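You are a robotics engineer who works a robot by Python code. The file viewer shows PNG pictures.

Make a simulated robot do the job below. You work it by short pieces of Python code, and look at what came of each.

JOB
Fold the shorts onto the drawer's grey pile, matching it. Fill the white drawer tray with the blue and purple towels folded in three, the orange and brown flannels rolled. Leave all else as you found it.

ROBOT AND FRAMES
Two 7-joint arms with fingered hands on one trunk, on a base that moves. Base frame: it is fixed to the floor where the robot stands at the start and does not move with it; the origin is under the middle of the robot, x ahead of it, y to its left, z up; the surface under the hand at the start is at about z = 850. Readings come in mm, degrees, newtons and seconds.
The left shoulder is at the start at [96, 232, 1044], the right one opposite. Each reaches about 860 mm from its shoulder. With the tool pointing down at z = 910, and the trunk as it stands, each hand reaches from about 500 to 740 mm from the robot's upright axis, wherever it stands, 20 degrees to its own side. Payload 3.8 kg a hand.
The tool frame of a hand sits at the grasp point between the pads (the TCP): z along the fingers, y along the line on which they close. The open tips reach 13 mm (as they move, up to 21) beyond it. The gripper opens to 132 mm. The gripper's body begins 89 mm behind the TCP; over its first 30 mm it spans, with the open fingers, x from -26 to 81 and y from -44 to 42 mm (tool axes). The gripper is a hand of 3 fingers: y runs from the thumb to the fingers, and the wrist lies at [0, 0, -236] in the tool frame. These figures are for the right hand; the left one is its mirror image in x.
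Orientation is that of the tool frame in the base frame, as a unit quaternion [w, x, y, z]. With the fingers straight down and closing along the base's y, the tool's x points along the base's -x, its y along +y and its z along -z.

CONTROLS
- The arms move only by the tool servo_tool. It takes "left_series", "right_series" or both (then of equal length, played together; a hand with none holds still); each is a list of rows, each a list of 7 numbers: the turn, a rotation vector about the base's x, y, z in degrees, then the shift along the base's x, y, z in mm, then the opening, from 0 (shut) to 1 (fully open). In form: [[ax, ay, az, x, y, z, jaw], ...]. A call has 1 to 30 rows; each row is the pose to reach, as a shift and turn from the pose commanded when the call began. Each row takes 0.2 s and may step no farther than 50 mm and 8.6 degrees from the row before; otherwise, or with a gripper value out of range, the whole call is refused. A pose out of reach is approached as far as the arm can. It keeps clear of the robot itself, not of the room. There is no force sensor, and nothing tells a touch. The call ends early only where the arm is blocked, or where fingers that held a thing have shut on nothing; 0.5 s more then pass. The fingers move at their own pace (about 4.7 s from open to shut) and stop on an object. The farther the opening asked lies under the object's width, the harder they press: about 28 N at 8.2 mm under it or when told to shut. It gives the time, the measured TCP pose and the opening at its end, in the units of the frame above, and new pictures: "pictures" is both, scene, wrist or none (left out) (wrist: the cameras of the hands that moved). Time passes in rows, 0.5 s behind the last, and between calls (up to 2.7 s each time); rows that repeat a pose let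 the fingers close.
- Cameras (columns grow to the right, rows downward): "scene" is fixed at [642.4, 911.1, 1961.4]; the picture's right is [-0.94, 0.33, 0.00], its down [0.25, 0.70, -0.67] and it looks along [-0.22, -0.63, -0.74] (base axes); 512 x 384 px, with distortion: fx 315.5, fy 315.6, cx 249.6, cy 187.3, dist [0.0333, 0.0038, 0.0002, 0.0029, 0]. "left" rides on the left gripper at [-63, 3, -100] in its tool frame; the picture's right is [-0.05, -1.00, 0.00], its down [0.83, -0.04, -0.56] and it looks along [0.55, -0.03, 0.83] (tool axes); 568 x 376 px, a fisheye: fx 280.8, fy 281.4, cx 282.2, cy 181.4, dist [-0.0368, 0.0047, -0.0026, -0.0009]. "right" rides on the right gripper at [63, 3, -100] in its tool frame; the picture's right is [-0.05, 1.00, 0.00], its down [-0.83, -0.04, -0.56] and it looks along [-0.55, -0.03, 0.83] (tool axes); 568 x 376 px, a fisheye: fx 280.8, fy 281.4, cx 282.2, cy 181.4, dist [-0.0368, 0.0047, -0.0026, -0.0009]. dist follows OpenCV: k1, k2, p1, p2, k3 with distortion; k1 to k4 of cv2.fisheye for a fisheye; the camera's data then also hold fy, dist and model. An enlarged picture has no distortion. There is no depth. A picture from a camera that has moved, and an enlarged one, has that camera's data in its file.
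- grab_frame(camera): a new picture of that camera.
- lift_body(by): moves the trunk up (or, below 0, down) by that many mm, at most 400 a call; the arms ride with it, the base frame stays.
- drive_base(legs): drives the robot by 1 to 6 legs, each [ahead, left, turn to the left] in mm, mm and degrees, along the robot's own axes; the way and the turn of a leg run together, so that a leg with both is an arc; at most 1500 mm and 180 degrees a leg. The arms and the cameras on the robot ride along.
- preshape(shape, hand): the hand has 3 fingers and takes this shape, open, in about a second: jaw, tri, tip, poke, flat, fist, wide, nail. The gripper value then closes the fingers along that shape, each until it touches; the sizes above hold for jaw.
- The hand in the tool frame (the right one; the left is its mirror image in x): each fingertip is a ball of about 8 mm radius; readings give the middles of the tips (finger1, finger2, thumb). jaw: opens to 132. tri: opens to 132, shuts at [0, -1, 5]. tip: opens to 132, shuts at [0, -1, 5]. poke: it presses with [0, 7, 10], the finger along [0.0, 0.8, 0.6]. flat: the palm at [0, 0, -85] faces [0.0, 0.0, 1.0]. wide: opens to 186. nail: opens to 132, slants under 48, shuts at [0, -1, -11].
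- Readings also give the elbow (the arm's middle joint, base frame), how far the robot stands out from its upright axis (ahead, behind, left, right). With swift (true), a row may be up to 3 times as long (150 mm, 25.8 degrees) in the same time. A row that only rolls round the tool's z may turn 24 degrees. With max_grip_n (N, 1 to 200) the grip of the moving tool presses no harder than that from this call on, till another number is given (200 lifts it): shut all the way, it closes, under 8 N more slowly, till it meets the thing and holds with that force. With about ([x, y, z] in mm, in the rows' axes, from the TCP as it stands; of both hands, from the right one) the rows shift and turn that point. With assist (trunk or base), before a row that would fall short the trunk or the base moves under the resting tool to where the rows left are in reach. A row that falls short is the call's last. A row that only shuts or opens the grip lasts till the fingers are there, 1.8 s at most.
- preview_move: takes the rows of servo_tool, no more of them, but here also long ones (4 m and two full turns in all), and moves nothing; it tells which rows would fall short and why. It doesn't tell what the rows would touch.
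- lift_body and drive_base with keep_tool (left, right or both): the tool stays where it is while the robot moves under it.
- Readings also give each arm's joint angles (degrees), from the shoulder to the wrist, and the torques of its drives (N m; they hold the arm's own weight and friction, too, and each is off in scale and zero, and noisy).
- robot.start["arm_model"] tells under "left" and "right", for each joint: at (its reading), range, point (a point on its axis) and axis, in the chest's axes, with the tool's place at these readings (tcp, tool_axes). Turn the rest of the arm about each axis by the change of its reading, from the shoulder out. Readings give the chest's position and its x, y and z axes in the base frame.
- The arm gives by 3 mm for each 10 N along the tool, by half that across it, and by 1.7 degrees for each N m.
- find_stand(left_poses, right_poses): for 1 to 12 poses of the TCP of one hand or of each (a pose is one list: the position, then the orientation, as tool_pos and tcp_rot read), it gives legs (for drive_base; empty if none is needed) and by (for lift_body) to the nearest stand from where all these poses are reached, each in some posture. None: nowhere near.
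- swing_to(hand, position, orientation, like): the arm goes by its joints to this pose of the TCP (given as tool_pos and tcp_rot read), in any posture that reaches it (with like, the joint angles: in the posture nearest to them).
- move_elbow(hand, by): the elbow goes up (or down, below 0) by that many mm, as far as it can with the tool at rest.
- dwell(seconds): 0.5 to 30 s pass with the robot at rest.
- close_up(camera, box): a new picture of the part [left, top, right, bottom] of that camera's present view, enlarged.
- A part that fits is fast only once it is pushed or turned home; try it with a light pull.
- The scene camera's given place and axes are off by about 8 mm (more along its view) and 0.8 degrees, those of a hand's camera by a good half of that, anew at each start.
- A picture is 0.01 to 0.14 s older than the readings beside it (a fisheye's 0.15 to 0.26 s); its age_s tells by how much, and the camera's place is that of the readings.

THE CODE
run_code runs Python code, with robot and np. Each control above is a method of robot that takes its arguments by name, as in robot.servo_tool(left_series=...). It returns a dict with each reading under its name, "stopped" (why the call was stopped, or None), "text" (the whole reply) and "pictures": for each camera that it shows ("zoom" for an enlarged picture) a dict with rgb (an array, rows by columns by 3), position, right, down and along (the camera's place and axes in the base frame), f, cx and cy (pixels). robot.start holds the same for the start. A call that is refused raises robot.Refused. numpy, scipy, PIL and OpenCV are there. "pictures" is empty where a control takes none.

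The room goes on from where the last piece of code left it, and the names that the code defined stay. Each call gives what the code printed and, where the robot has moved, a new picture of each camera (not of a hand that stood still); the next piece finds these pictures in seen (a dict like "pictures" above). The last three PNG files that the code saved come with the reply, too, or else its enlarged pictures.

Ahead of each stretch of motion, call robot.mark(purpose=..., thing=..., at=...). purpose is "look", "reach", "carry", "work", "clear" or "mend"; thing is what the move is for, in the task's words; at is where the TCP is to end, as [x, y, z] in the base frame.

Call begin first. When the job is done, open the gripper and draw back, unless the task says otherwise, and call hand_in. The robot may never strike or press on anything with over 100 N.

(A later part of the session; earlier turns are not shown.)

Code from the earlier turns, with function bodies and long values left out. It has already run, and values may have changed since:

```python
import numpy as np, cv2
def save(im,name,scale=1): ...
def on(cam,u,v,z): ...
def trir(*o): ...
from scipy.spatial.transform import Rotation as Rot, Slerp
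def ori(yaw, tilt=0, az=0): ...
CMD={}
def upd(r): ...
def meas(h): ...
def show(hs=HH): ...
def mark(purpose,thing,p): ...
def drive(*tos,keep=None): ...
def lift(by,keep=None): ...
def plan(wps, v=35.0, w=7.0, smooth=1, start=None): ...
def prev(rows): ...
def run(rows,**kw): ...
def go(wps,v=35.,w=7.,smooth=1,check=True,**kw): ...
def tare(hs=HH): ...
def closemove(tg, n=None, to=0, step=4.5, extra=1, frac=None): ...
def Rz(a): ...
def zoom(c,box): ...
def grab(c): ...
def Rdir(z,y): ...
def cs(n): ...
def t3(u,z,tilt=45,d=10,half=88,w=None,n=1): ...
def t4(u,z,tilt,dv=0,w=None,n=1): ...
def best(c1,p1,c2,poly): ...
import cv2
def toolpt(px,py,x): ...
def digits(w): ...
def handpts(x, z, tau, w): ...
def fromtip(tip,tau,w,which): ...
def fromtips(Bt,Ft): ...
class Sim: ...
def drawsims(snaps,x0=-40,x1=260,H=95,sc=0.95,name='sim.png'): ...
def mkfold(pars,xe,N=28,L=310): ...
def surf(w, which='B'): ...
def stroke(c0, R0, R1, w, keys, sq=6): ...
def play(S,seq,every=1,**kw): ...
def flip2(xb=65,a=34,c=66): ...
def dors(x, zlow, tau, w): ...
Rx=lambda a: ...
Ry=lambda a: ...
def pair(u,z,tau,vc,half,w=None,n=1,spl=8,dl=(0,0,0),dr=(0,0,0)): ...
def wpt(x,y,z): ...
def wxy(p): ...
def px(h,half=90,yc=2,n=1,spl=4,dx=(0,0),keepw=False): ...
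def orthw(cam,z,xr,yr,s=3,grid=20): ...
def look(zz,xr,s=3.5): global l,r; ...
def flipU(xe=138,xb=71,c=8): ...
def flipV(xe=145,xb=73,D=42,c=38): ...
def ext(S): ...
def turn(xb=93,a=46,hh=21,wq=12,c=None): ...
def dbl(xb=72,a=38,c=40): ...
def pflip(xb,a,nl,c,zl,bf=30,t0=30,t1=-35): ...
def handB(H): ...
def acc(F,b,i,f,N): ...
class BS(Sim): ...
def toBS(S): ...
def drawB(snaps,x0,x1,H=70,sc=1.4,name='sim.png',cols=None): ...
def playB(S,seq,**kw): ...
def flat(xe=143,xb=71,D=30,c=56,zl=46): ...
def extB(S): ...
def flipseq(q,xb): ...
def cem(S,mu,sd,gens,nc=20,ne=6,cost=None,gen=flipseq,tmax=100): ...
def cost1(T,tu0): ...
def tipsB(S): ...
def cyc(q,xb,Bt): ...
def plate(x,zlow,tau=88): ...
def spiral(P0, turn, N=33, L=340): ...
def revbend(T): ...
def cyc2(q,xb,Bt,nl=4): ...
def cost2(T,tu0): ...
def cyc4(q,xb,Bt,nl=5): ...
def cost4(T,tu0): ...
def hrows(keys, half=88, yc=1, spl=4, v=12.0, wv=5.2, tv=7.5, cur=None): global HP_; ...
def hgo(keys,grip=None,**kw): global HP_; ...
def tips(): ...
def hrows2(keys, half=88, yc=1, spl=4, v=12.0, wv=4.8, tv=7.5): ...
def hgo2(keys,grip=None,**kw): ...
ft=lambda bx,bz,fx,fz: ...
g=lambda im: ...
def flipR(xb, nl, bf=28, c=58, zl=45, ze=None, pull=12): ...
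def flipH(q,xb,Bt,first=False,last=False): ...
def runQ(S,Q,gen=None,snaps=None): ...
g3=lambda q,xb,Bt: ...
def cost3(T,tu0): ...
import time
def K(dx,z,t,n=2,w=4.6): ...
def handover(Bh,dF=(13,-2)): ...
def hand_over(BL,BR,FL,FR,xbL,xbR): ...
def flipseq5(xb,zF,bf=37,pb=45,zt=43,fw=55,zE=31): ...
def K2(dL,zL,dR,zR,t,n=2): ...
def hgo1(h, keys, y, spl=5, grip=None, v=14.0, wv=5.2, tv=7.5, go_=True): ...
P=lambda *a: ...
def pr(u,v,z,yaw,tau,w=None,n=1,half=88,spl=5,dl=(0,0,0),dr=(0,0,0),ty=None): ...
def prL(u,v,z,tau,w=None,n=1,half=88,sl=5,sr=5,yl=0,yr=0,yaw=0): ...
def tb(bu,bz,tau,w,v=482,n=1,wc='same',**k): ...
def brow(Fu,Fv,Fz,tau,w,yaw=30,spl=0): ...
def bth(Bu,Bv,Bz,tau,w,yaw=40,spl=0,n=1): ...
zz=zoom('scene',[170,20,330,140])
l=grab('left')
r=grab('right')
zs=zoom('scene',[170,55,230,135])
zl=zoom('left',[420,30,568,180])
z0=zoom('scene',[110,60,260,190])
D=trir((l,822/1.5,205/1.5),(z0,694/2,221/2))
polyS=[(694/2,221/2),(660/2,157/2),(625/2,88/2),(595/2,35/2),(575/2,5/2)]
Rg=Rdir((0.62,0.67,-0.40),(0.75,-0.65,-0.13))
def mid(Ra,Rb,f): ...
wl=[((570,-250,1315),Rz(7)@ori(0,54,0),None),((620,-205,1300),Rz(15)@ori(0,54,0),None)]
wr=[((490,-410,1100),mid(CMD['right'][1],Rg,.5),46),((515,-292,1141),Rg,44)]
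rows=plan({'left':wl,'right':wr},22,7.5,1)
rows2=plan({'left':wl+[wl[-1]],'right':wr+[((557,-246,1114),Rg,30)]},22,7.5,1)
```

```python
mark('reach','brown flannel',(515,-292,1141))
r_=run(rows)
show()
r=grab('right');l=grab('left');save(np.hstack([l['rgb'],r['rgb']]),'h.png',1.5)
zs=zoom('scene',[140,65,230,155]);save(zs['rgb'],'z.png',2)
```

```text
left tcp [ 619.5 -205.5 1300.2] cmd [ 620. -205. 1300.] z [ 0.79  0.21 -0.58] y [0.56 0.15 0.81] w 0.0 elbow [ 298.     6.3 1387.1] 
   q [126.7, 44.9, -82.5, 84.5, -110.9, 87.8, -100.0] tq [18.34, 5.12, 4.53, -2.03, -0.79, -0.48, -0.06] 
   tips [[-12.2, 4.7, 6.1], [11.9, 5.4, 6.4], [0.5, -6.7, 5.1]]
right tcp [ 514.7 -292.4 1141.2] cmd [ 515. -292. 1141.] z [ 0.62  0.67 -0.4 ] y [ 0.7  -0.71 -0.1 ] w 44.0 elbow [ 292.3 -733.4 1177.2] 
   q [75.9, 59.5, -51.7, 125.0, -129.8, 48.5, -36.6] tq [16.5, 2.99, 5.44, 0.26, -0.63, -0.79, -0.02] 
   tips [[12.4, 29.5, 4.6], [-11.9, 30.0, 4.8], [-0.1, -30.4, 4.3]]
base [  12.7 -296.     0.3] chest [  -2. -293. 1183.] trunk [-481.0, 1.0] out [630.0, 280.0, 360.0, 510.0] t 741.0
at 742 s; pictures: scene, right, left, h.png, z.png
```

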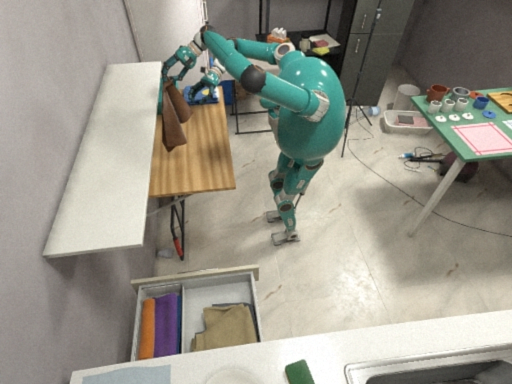

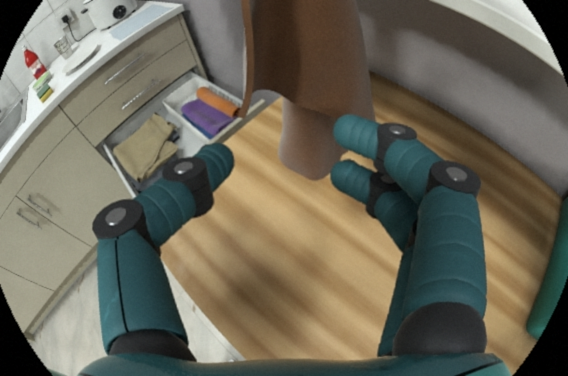

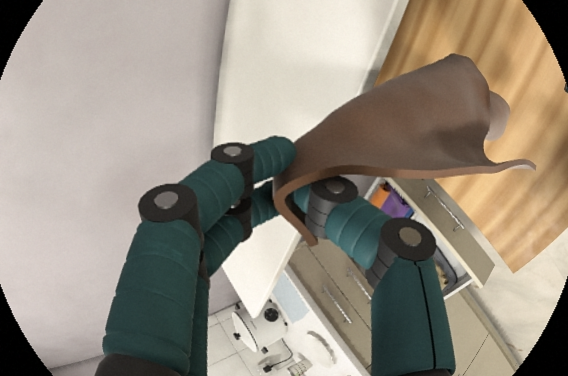

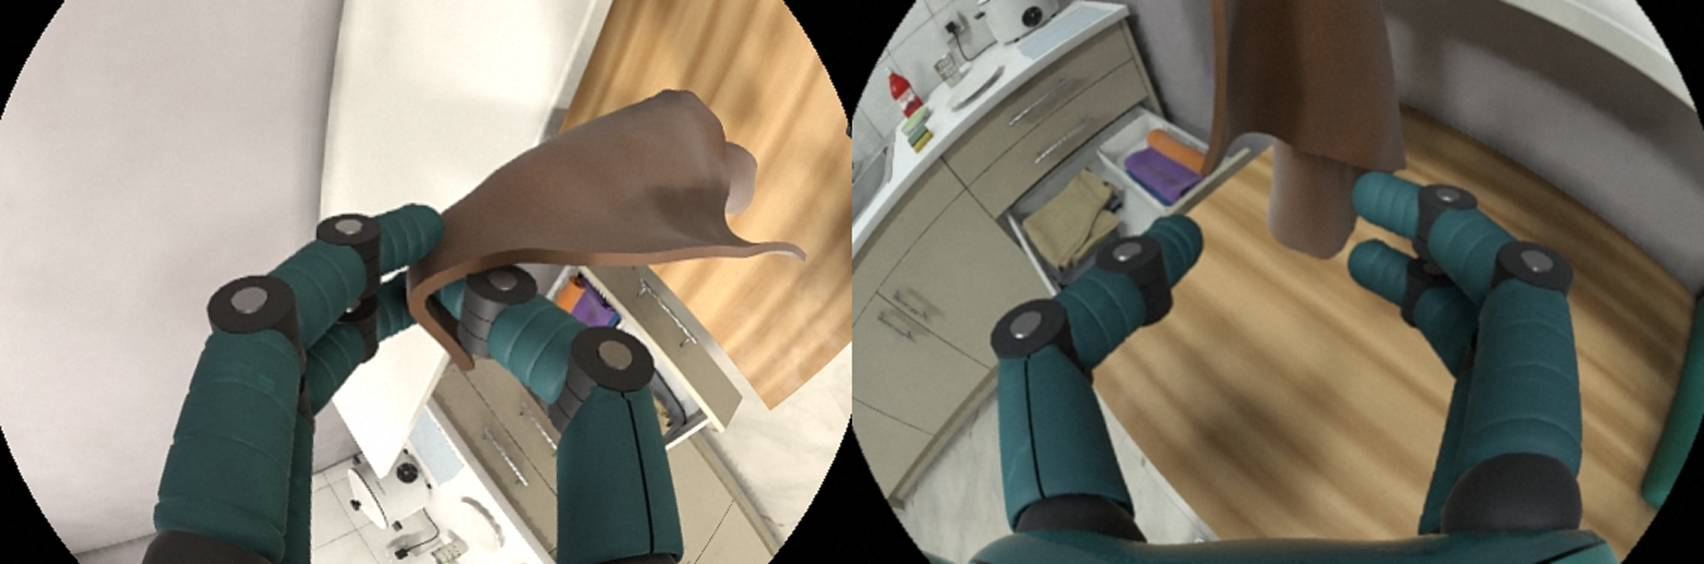

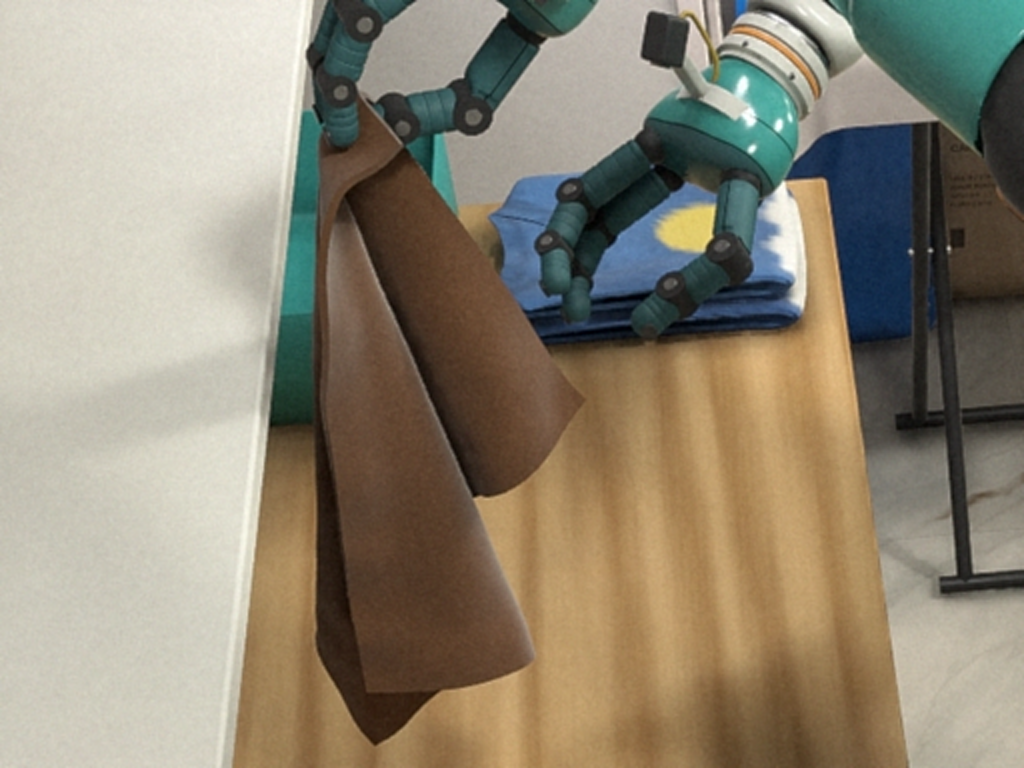

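```python
r=grab('right');l=grab('left');zr=zoom('right',[190,0,400,160]);zs=zoom('scene',[160,85,210,135])
save(zr['rgb'],'r.png',1.5);save(zs['rgb'],'z.png',2);save(l['rgb'],'h.png',1.5)
```

```text
at 745 s; pictures: r.png, z.png, h.png
```

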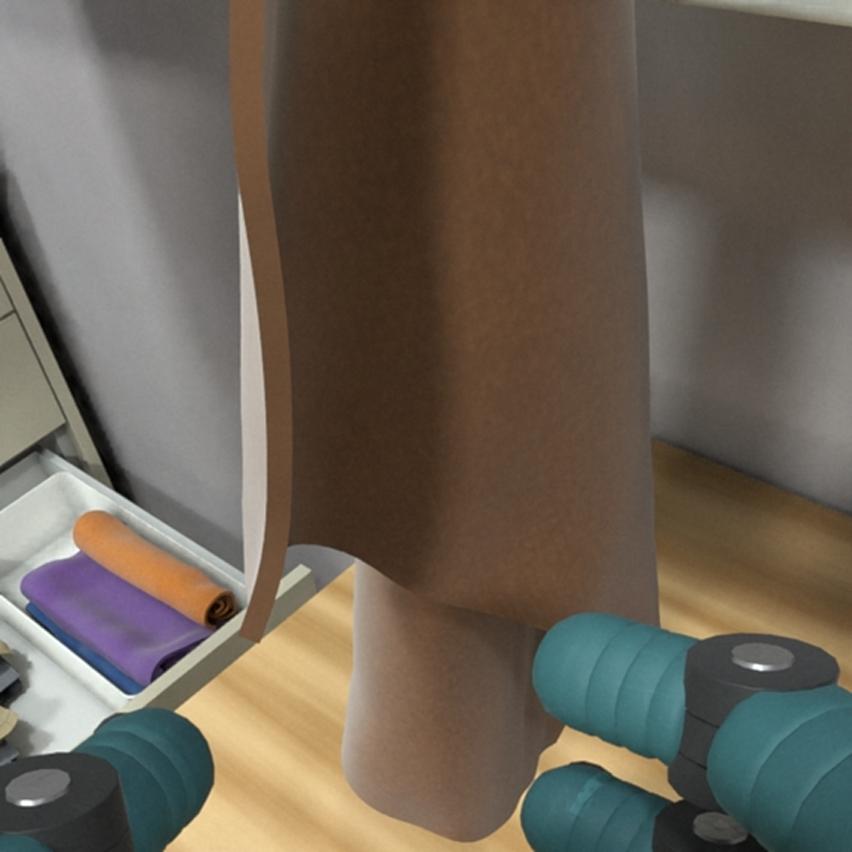

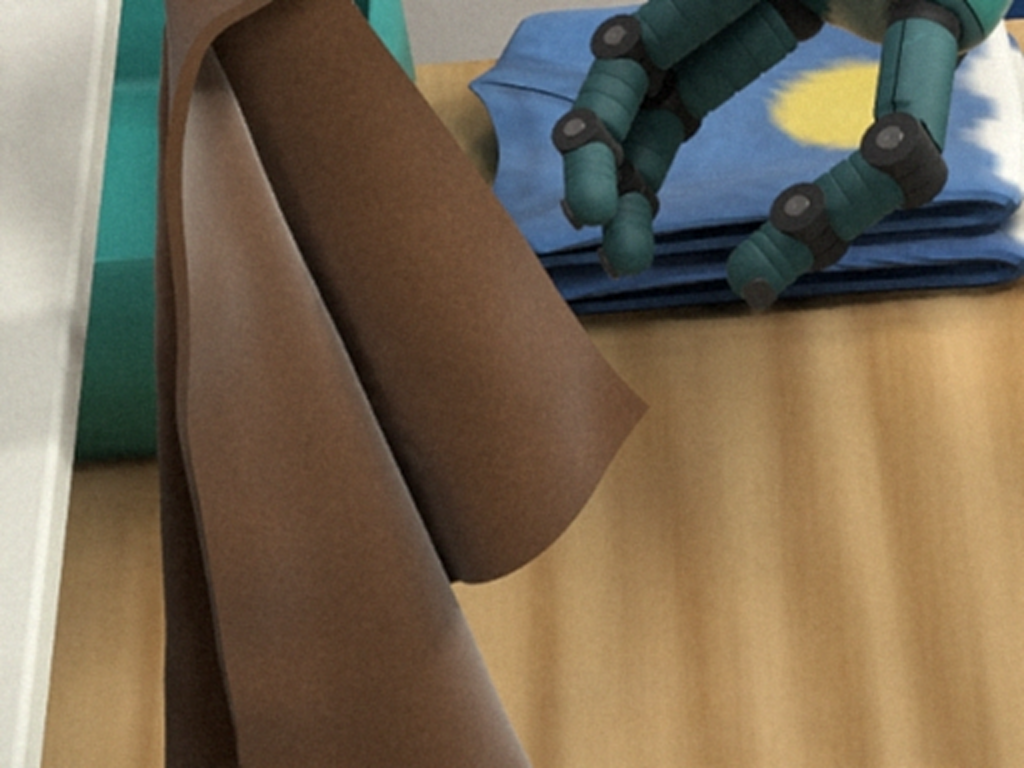

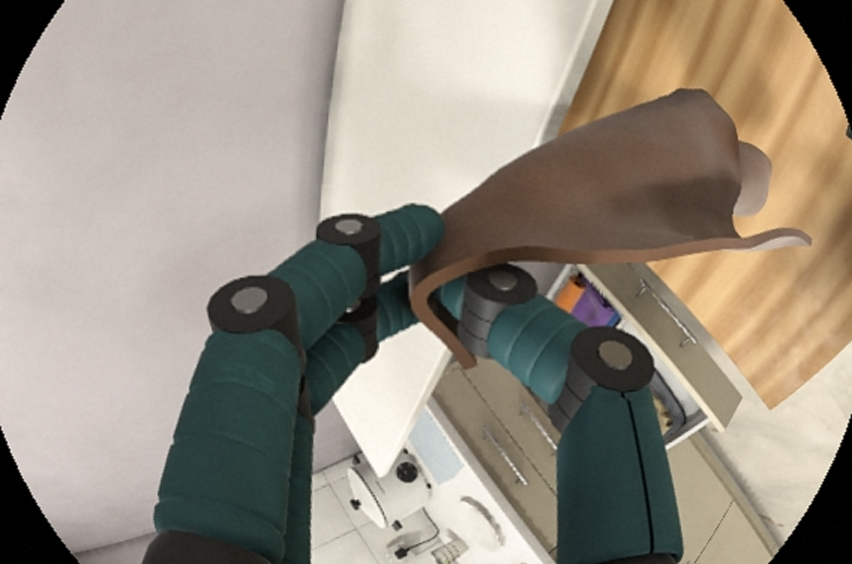

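```python
D1=trir((zr,251/1.5,640/1.5),(zs,648/2,407/2));D2=trir((zr,251/1.5,640/1.5),(l,809/1.5,242/1.5));print(D1,D2)
polyS=[(648/2,407/2),(610/2,360/2),(565/2,300/2),(500/2,200/2),(420/2,88/2),(360/2,10/2)]
for p in [(270,560),(278,470),(277,380),(268,280),(255,180)]: print(p,best(zr,(p[0]/1.5,p[1]/1.5),zs,polyS))
polyL=[(648/2,407/2),(610/2,465/2),(570/2,528/2),(520/2,567/2),(455/2,581/2)]
for p in [(252,590),(300,545),(350,555)]: print('L',p,best(zr,(p[0]/1.5,p[1]/1.5),zs,polyL))
l2=grab('left');r2=grab('right');save(np.hstack([l2['rgb'],r2['rgb']]),'h.png',1.5)
```

```text
(array([ 534.5, -236.3, 1115.3]), array([0.4, 0.4])) (array([ 533.5, -240.8, 1118.7]), array([1.6, 1.6]))
(270, 560) (np.float64(0.0), (np.float64(543.0), np.float64(-238.0), np.float64(1130.0)))
(278, 470) (np.float64(0.0), (np.float64(550.0), np.float64(-238.0), np.float64(1144.0)))
(277, 380) (np.float64(0.1), (np.float64(555.0), np.float64(-236.0), np.float64(1158.0)))
(268, 280) (np.float64(0.1), (np.float64(560.0), np.float64(-234.0), np.float64(1171.0)))
(255, 180) (np.float64(0.2), (np.float64(563.0), np.float64(-232.0), np.float64(1182.0)))
L (252, 590) (np.float64(0.0), (np.float64(547.0), np.float64(-219.0), np.float64(1108.0)))
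L (300, 545) (np.float64(0.0), (np.float64(575.0), np.float64(-200.0), np.float64(1090.0)))
L (350, 555) (np.float64(0.1), (np.float64(585.0), np.float64(-206.0), np.float64(1083.0)))
at 747 s; pictures: h.png
```

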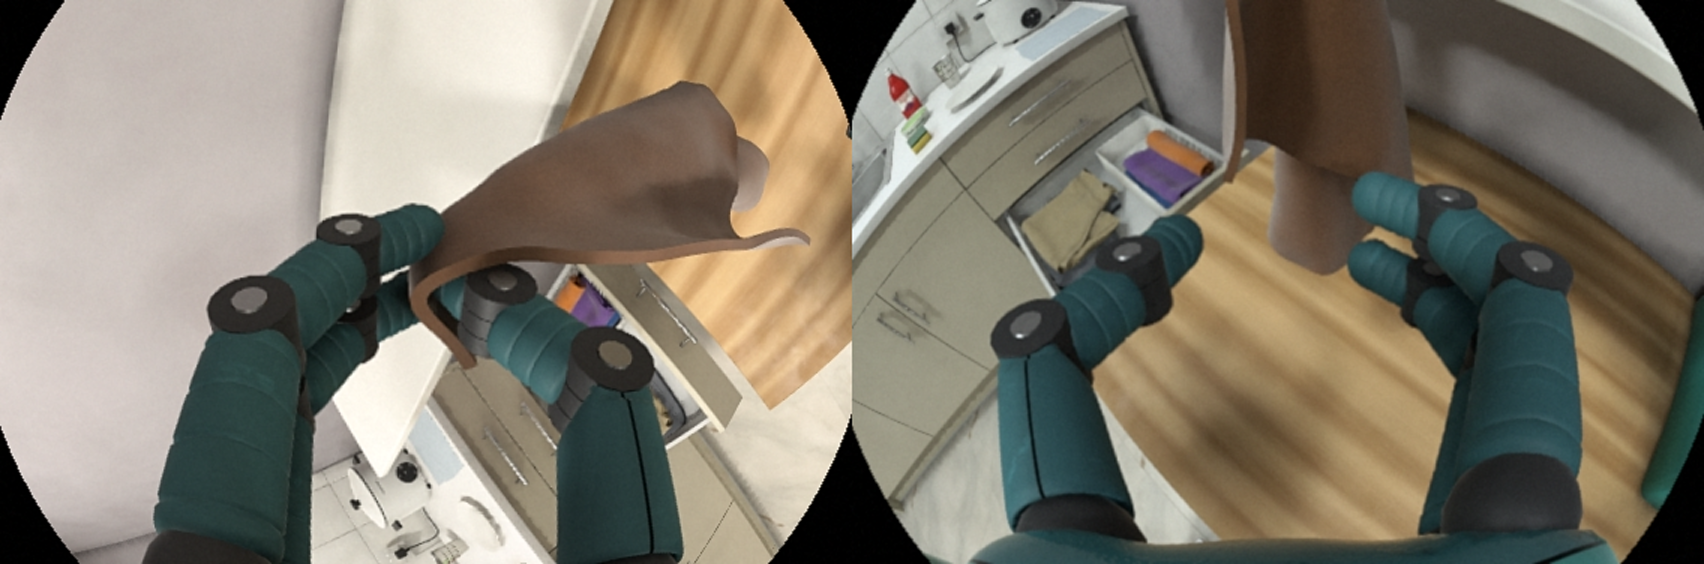

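```python
Rg=Rdir((0.56,0.74,-0.37),(0.67,-0.67,-0.3))
G0=np.array([554.,-230,1136.5])
mark('reach','brown flannel',tuple(G0))
r_=go({'right':[(G0-30*Rg[:,2],Rg,40,3),(G0,Rg,32,3)]},v=18)
zr=zoom('right',[170,30,400,240]);zs=zoom('scene',[160,85,210,135])
save(zr['rgb'],'r.png',1.5);save(zs['rgb'],'z.png',2)
```

```text
6 rows: every row is in reach
at 749 s; pictures: scene, right, r.png, z.png
```

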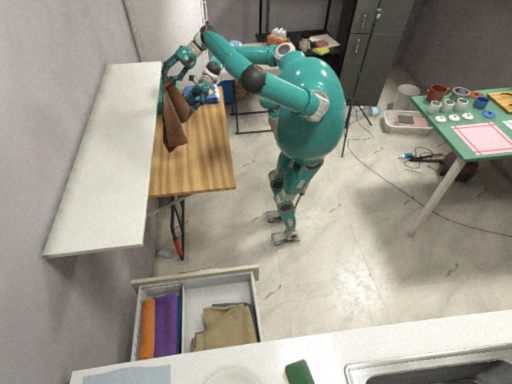

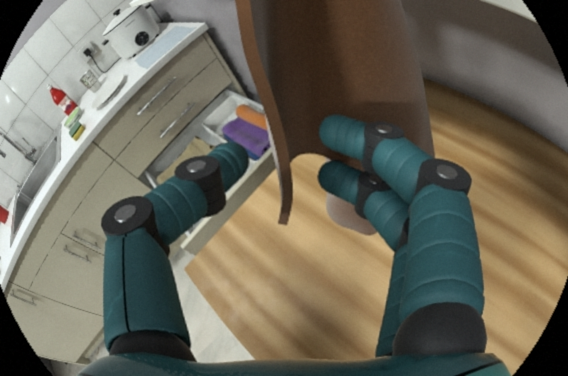

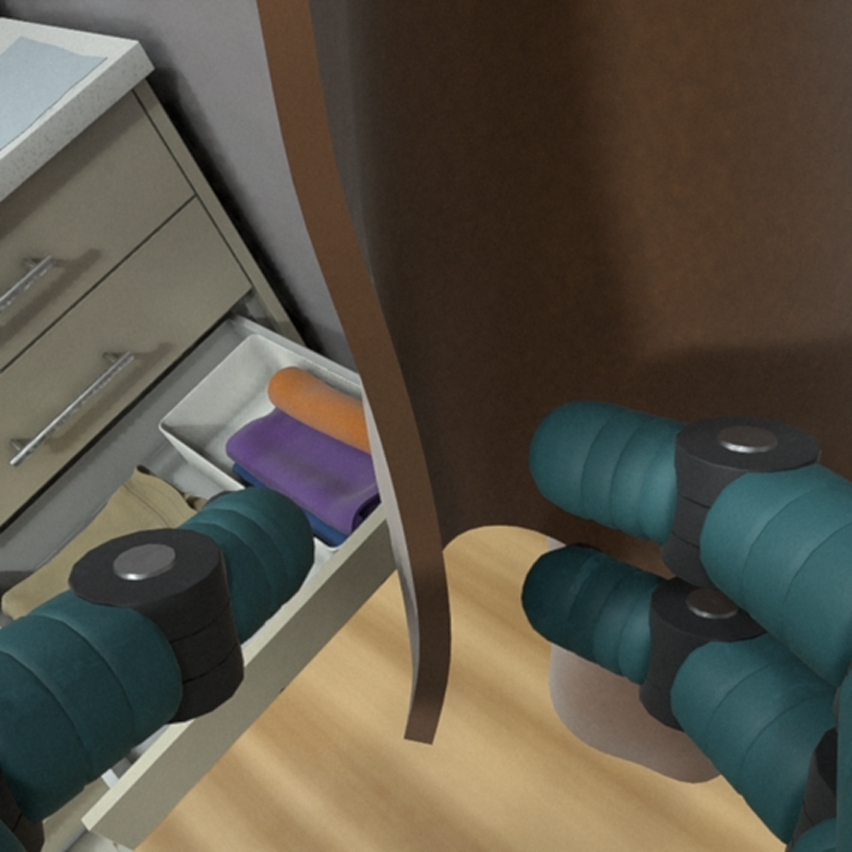

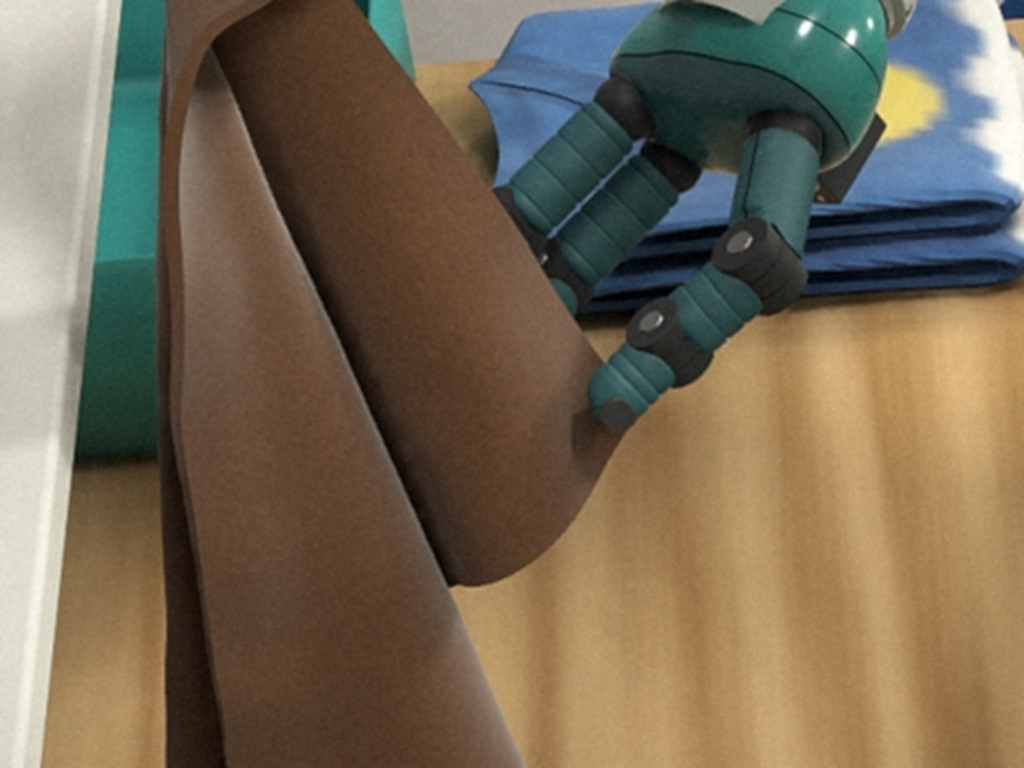

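```python
r_=run(closemove({'right':(None,None)},step=5),max_grip_n=28)
show()
zr=zoom('right',[170,30,400,240]);zs=zoom('scene',[160,85,210,135])
save(zr['rgb'],'r.png',1.5);save(zs['rgb'],'z.png',2)
print(np.linalg.norm(meas('left')[0]-meas('right')[0]))
```

```text
left tcp [ 619.3 -205.9 1300. ] cmd [ 620. -205. 1300.] z [ 0.79  0.21 -0.58] y [0.56 0.15 0.81] w 0.0 elbow [ 298.     6.3 1387.1] 
   q [126.6, 44.8, -82.5, 84.6, -110.9, 87.8, -100.0] tq [18.52, 5.45, 4.64, -1.87, -0.88, -0.53, 0.0] 
   tips [[-12.2, 4.7, 6.1], [11.9, 5.4, 6.4], [0.5, -6.7, 5.1]]
right tcp [ 553.4 -230.6 1136.9] cmd [ 554.  -230.  1136.5] z [ 0.56  0.74 -0.37] y [ 0.68 -0.67 -0.3 ] w 0.0 elbow [ 326.  -680.4 1155.9] 
   q [77.6, 47.9, -53.2, 110.7, -126.8, 42.4, -35.5] tq [18.38, 2.81, 5.63, 1.12, -0.26, -0.93, -0.04] 
   tips [[12.0, 6.5, 6.1], [-12.3, 5.0, 7.6], [0.2, -10.2, 4.6]]
base [  12.7 -296.     0.3] chest [  -2. -293. 1183.] trunk [-481.0, 1.0] out [630.0, 280.0, 360.0, 460.0] t 752.8
177.6178482022569
at 753 s; pictures: scene, right, r.png, z.png
```

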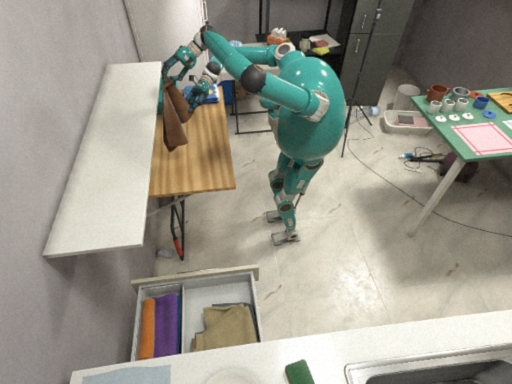

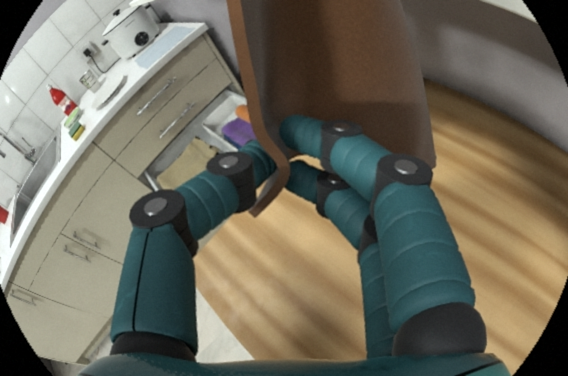

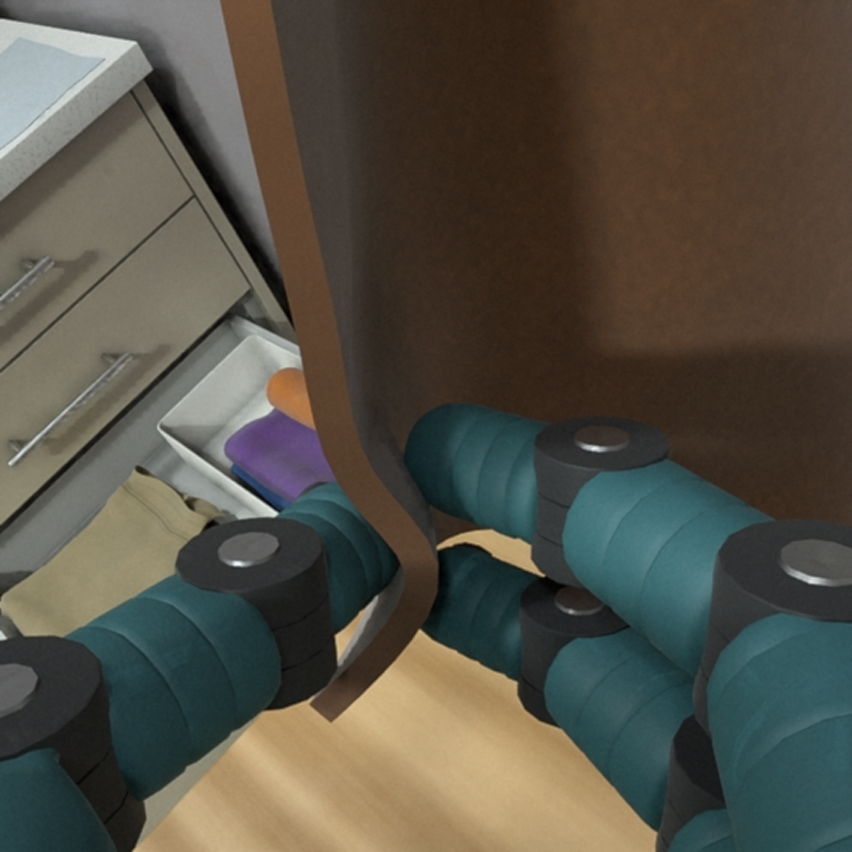

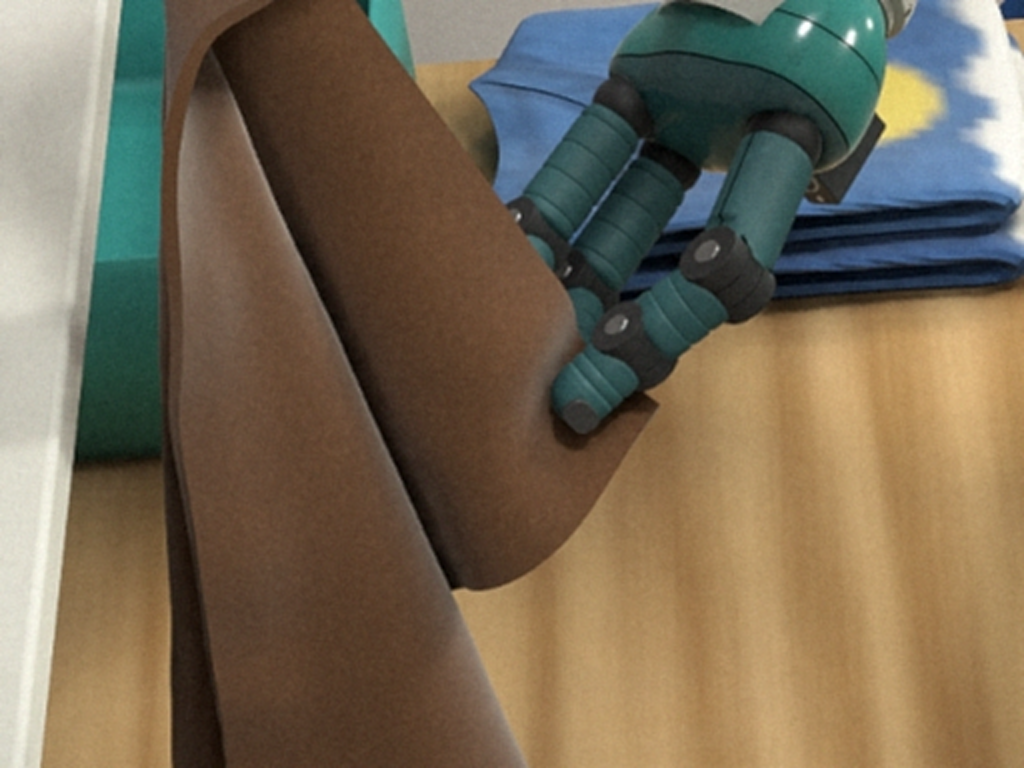

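```python
Rf=ori(0,50,0)@Ry(8);RLf=ori(0,50,0)@Ry(-8);RL0=CMD['left'][1]
ws=[(((610,-204,1285),mid(RL0,RLf,.35),None),((568,-313,1160),mid(Rg,Rf,.38),None)),
    (((603,-203,1270),mid(RL0,RLf,.72),None),((588,-362,1208),mid(Rg,Rf,.74),None)),
    pair(600,1262,50,-290,87)]
rows=plan({'left':[w[0] for w in ws],'right':[w[1] for w in ws]},20,7)
print([round(np.linalg.norm(a_[0]-b_[0])) for a_,b_ in zip(rows['left'],rows['right'])])
if prev(rows):
    mark('carry','brown flannel',(600,-377,1262));tare();r_=run(rows);show()
    save(zoom('scene',[120,50,260,180])['rgb'],'z.png',2)
    l=grab('left');r=grab('right');save(np.hstack([l['rgb'],r['rgb']]),'h.png',1.5)
```

```text
[173, 169, 168, 168, 169, 168, 166, 166, 168, 170, 170, 170, 171, 174]
14 rows: every row is in reach
left tcp [ 598.5 -202.9 1262.6] cmd [ 600. -203. 1262.] z [ 0.76 -0.13 -0.63] y [0.64 0.   0.77] w 0.0 elbow [ 283.2   90.1 1355.1] 
   q [117.8, 59.0, -75.9, 99.3, -105.4, 71.5, -111.6] tq [16.87, 4.41, 5.61, -1.22, -0.44, -0.59, 0.0] 
   tips [[-12.2, 4.7, 6.1], [11.9, 5.4, 6.4], [0.5, -6.7, 5.1]]
right tcp [ 599.5 -378.1 1262.1] cmd [ 600. -377. 1262.] z [ 0.76  0.14 -0.64] y [ 0.64 -0.    0.77] w 0.0 elbow [ 297.4 -674.5 1337. ] 
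   q [113.3, 58.1, -69.4, 99.2, -107.6, 75.6, -112.5] tq [18.01, 2.39, 5.3, -2.05, -0.71, -0.62, -0.07] 
   tips [[10.7, 6.0, 5.0], [-12.3, 5.0, 7.6], [0.0, -5.4, 4.2]]
base [  12.7 -296.     0.3] chest [  -2. -293. 1183.] trunk [-481.0, 1.0] out [610.0, 280.0, 440.0, 440.0] t 756.8
at 757 s; pictures: scene, right, left, z.png, h.png
```

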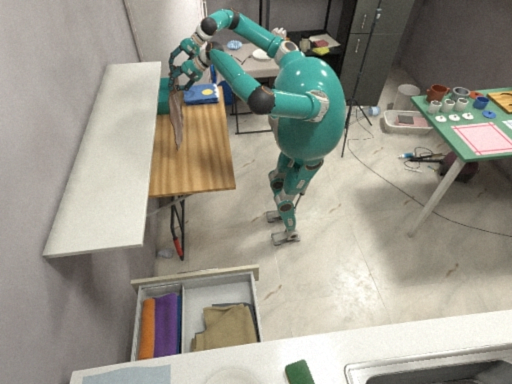

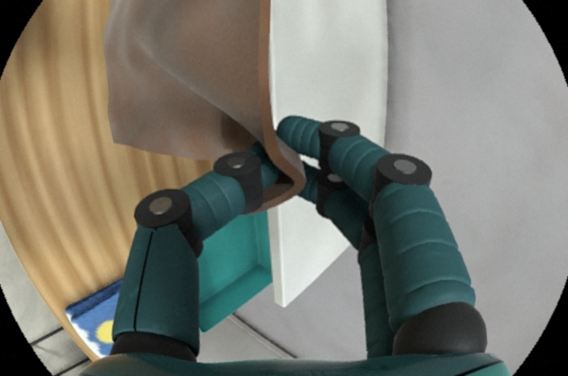

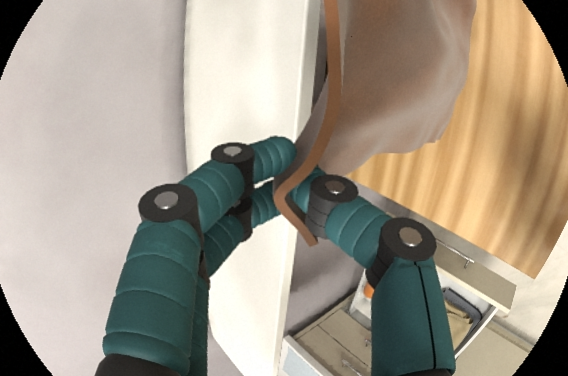

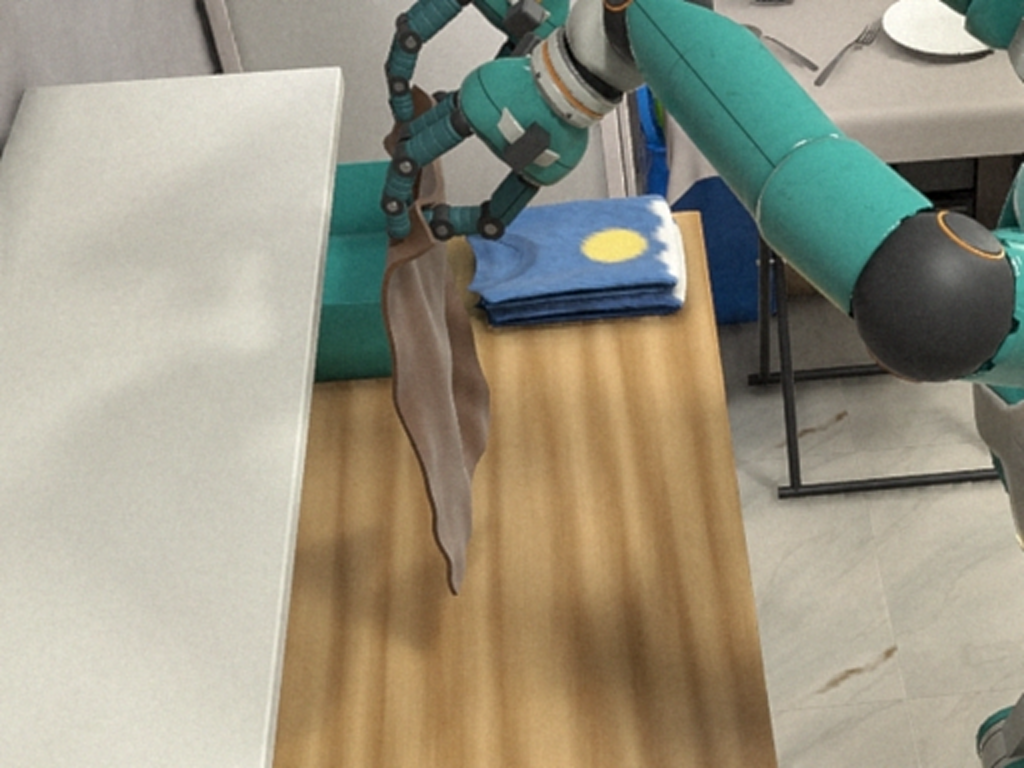

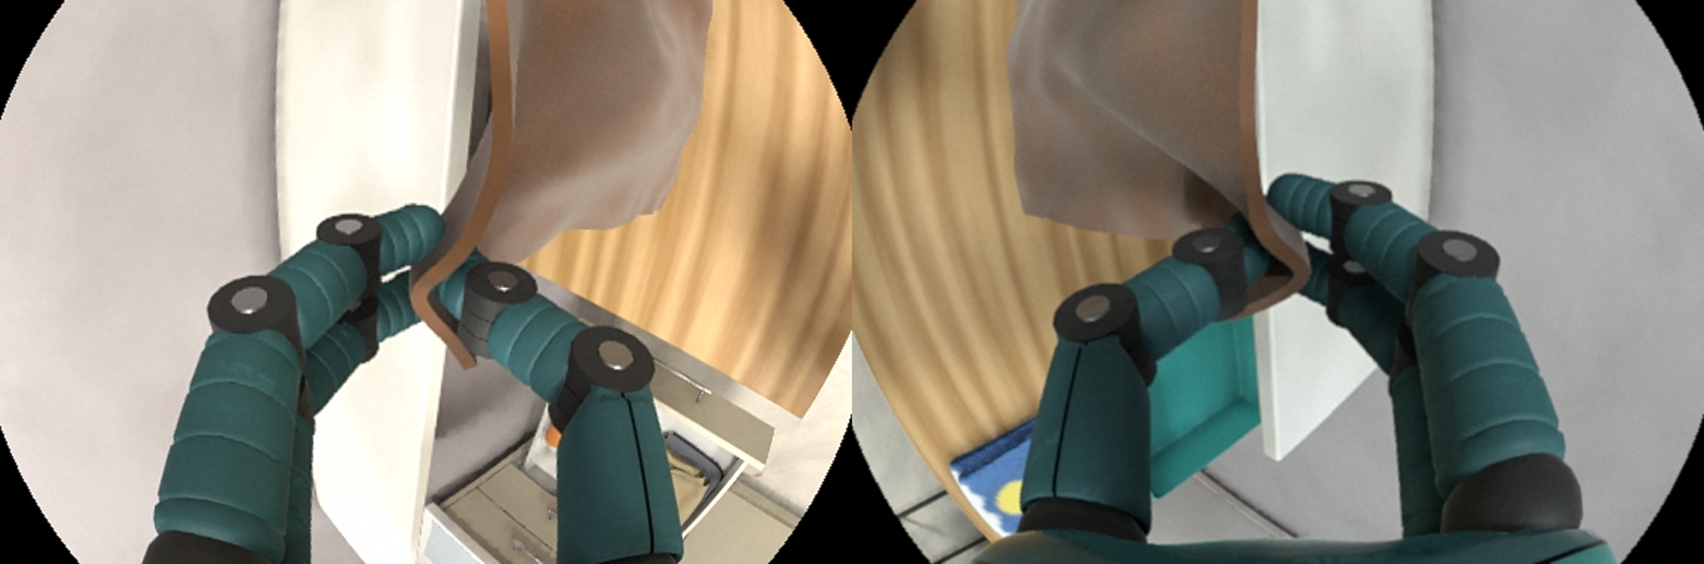

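```python
mark('carry','brown flannel',(600,-377,1262))
lift(-152,keep='both');show()
zs=zoom('scene',[150,70,220,160]);save(zs['rgb'],'z.png',2)
l=grab('left');r=grab('right');save(np.hstack([l['rgb'],r['rgb']]),'h.png',1.5)
```

```text
left tcp [ 598.1 -203.5 1263. ] cmd [ 598.1 -203.5 1263. ] z [ 0.76 -0.14 -0.63] y [0.64 0.   0.77] w 0.0 elbow [ 338.9   60.  1240. ] 
   q [153.4, 59.5, -64.0, 86.8, -97.6, 94.0, -122.4] tq [14.93, 1.7, 4.14, -1.43, -0.39, -0.72, 0.01] 
   tips [[-12.2, 4.7, 6.1], [11.9, 5.4, 6.4], [0.5, -6.7, 5.1]]
right tcp [ 599.6 -377.3 1263.3] cmd [ 599.6 -377.3 1263.3] z [ 0.76  0.14 -0.64] y [0.64 0.   0.77] w 0.0 elbow [ 353.1 -636.6 1229.1] 
   q [150.1, 57.9, -58.2, 86.4, -101.1, 98.0, -122.6] tq [15.74, 1.04, 3.7, -1.85, -0.65, -0.81, 0.02] 
   tips [[10.7, 6.0, 5.0], [-12.3, 5.0, 7.6], [0.0, -7.7, 3.3]]
base [  12.7 -296.     0.3] chest [  64. -293. 1031.] trunk [-329.0, 153.0] out [610.0, 280.0, 420.0, 420.0] t 760.3
at 761 s; pictures: scene, z.png, h.png
```

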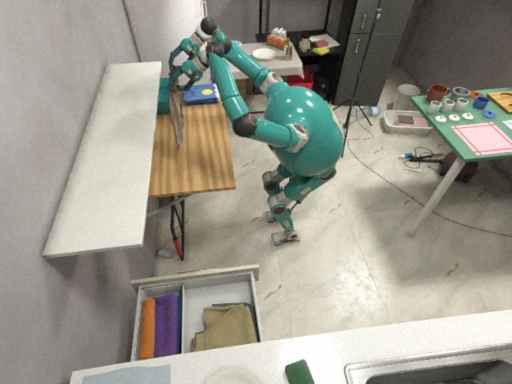

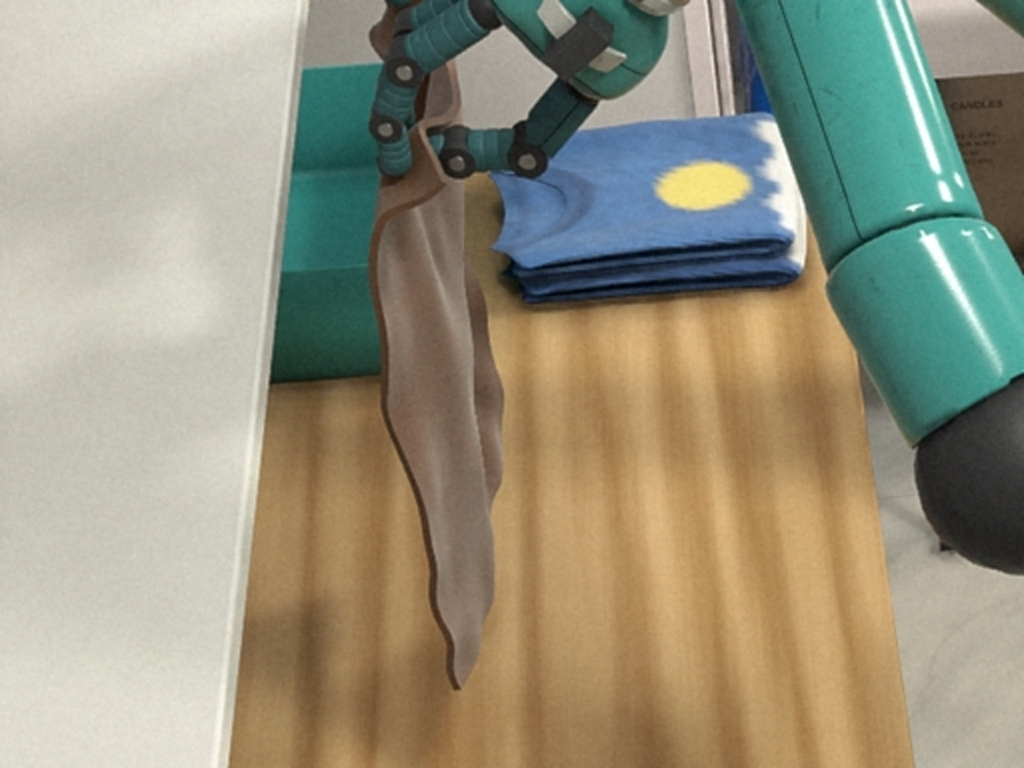

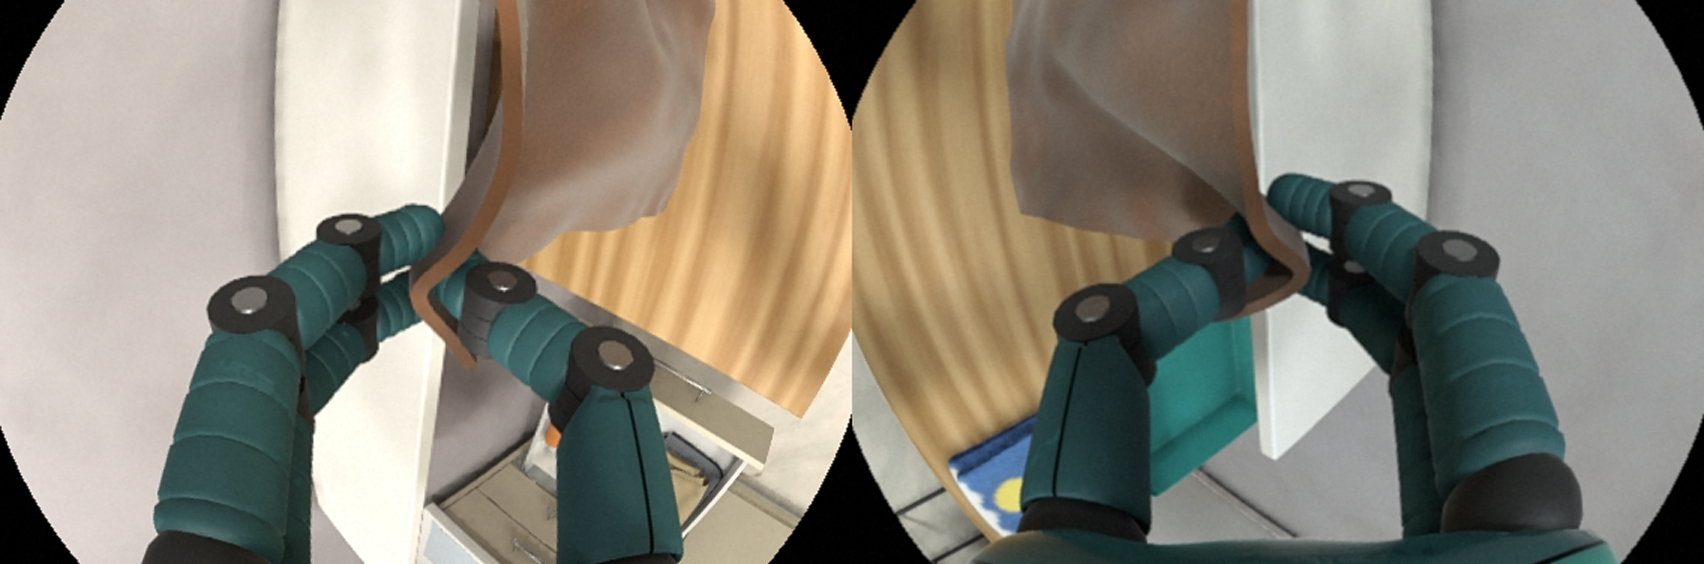

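```python
print(trir((l,660/1.5,213/1.5),(zs,457/2,688/2)))
print(best(r,((1023-852)/1.5,213/1.5),zs,[(470/2,270/2),(503/2,400/2),(500/2,480/2),(490/2,520/2)]))
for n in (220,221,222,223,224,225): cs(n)
```

```text
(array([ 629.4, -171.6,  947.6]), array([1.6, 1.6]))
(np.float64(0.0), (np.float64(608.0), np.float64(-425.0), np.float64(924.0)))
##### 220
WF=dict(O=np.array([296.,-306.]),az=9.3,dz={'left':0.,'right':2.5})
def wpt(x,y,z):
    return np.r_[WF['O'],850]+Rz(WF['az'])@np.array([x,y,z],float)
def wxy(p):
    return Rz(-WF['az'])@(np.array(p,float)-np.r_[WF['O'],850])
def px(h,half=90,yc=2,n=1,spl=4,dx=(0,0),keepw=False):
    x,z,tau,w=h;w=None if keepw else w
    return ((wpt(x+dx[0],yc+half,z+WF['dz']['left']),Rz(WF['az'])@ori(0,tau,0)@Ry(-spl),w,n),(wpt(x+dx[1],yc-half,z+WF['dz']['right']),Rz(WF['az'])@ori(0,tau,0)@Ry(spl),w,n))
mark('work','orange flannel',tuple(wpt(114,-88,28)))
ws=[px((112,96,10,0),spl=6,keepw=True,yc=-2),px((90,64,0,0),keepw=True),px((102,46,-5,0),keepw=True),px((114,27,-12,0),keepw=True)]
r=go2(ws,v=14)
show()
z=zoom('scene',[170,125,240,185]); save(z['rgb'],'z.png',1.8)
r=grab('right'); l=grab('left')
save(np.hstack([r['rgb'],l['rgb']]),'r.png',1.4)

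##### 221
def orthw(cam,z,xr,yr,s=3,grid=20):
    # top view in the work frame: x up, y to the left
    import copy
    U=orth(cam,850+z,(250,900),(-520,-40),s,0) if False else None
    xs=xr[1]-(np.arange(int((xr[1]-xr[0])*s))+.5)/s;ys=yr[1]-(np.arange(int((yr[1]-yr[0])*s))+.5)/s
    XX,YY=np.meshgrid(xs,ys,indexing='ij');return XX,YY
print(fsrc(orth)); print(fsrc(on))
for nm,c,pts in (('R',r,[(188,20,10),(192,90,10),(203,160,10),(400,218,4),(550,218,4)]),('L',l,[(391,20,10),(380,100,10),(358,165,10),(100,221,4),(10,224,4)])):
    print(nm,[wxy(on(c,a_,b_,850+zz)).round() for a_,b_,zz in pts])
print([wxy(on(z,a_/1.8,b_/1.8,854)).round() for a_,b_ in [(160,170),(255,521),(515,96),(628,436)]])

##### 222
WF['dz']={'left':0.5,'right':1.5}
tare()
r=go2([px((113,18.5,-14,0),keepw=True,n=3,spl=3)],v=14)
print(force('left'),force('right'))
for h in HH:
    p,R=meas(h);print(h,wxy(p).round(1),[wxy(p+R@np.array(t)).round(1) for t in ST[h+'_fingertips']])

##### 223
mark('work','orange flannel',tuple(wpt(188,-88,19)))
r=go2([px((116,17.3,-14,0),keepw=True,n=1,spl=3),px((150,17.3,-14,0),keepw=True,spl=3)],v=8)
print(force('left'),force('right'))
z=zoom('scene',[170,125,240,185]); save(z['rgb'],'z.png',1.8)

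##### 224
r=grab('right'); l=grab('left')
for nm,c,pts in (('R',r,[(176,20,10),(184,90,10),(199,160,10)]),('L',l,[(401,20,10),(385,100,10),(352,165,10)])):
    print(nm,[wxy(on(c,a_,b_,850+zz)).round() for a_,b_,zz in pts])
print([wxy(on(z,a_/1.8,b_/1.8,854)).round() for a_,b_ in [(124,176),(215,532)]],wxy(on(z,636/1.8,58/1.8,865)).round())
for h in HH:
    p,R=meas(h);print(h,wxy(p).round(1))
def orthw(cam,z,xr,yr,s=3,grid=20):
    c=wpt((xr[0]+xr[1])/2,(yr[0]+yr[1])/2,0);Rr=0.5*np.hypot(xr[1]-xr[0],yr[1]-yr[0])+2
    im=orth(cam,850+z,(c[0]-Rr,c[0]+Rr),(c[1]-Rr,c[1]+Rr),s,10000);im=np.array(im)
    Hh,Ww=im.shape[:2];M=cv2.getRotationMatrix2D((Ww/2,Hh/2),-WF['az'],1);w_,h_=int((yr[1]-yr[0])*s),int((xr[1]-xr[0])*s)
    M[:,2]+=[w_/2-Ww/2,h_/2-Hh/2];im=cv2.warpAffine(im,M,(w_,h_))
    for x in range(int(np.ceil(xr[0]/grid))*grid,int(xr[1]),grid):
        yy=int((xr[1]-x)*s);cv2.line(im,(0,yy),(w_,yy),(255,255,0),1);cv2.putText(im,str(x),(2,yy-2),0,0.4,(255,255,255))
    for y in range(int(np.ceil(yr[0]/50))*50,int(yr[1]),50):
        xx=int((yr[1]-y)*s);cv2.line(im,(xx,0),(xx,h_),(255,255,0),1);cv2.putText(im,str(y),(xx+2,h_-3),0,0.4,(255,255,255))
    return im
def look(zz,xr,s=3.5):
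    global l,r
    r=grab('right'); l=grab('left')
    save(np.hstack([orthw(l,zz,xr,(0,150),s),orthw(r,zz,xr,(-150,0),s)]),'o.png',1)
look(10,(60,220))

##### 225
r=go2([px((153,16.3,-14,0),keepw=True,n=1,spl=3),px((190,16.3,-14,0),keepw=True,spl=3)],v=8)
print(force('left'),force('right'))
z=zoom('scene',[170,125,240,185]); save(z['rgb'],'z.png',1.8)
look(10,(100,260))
at 761 s; pictures: none, as the robot has not moved
```

```python
parsL=[[13,.45,.6,1,0,0],[13,.8,.9,1,0,0],[18,.45,.6,1,0,0],[18,.8,.9,1,0,0]]
def laysim(path,z0=1205,u0=650):
    S=BS(parsL,L=338,N=33);t=np.radians(55);ez=np.array([np.sin(t),-np.cos(t)]);o=np.array([u0,z0-850.])+4.5*ez
    S.X[:,0]=o-S.ds*ez;S.X[:,1]=o;S.X[:,2:,0]=o[0]+6;S.X[:,2:,1]=o[1]-S.ds*np.arange(1,32)+1
    S.run((u0,z0-850,55,3),.01,hold=True);S.run((u0,z0-850,55,3),.5,hold=True);sn=[]
    for (u,z,ta),T in path: S.run((u,z-850,ta,3),T,hold=True);sn.append(S.X.copy())
    return S,sn
def drawL(sn,x0=280,x1=740,H=380,sc=.62):
    ims=[]
    for b in range(len(parsL)):
        im=np.full((int(H*sc),int((x1-x0)*sc),3),255,np.uint8)
        for X in sn: cv2.polylines(im,[np.c_[(X[b,:,0]-x0)*sc,(H-5-X[b,:,1])*sc].astype(np.int32)],False,(150,70,20),1,cv2.LINE_AA)
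        ims.append(im)
    return np.hstack(ims)
out=[]
t0=time.time()
for path in ([((648,1172,55),.4),((636,1158,54),.3),((606,1122,50),.5),((558,1068,44),.6),((500,1006,34),.7),((440,946,20),.7),((392,900,8),.6),((380,885,0),.3)],
             [((650,1170,55),.4),((640,1160,54),.3),((620,1120,50),.5),((570,1060,44),.6),((505,995,34),.7),((445,935,20),.7),((400,890,8),.6),((380,880,0),.3)]):
    S,sn=laysim(path);out.append(drawL(sn));print(S.X[:,-1].round().tolist(),S.X[:,:,0].min(1).round(),time.time()-t0)
save(np.vstack(out),'sim.png',1)
```

```text
[[659.0, 2.0], [659.0, 2.0], [660.0, 2.0], [660.0, 2.0]] [364. 364. 380. 380.] 3.5080277919769287
[[659.0, 2.0], [659.0, 2.0], [660.0, 2.0], [660.0, 2.0]] [380. 380. 364. 364.] 7.2736570835113525
at 761 s; pictures: sim.png
```

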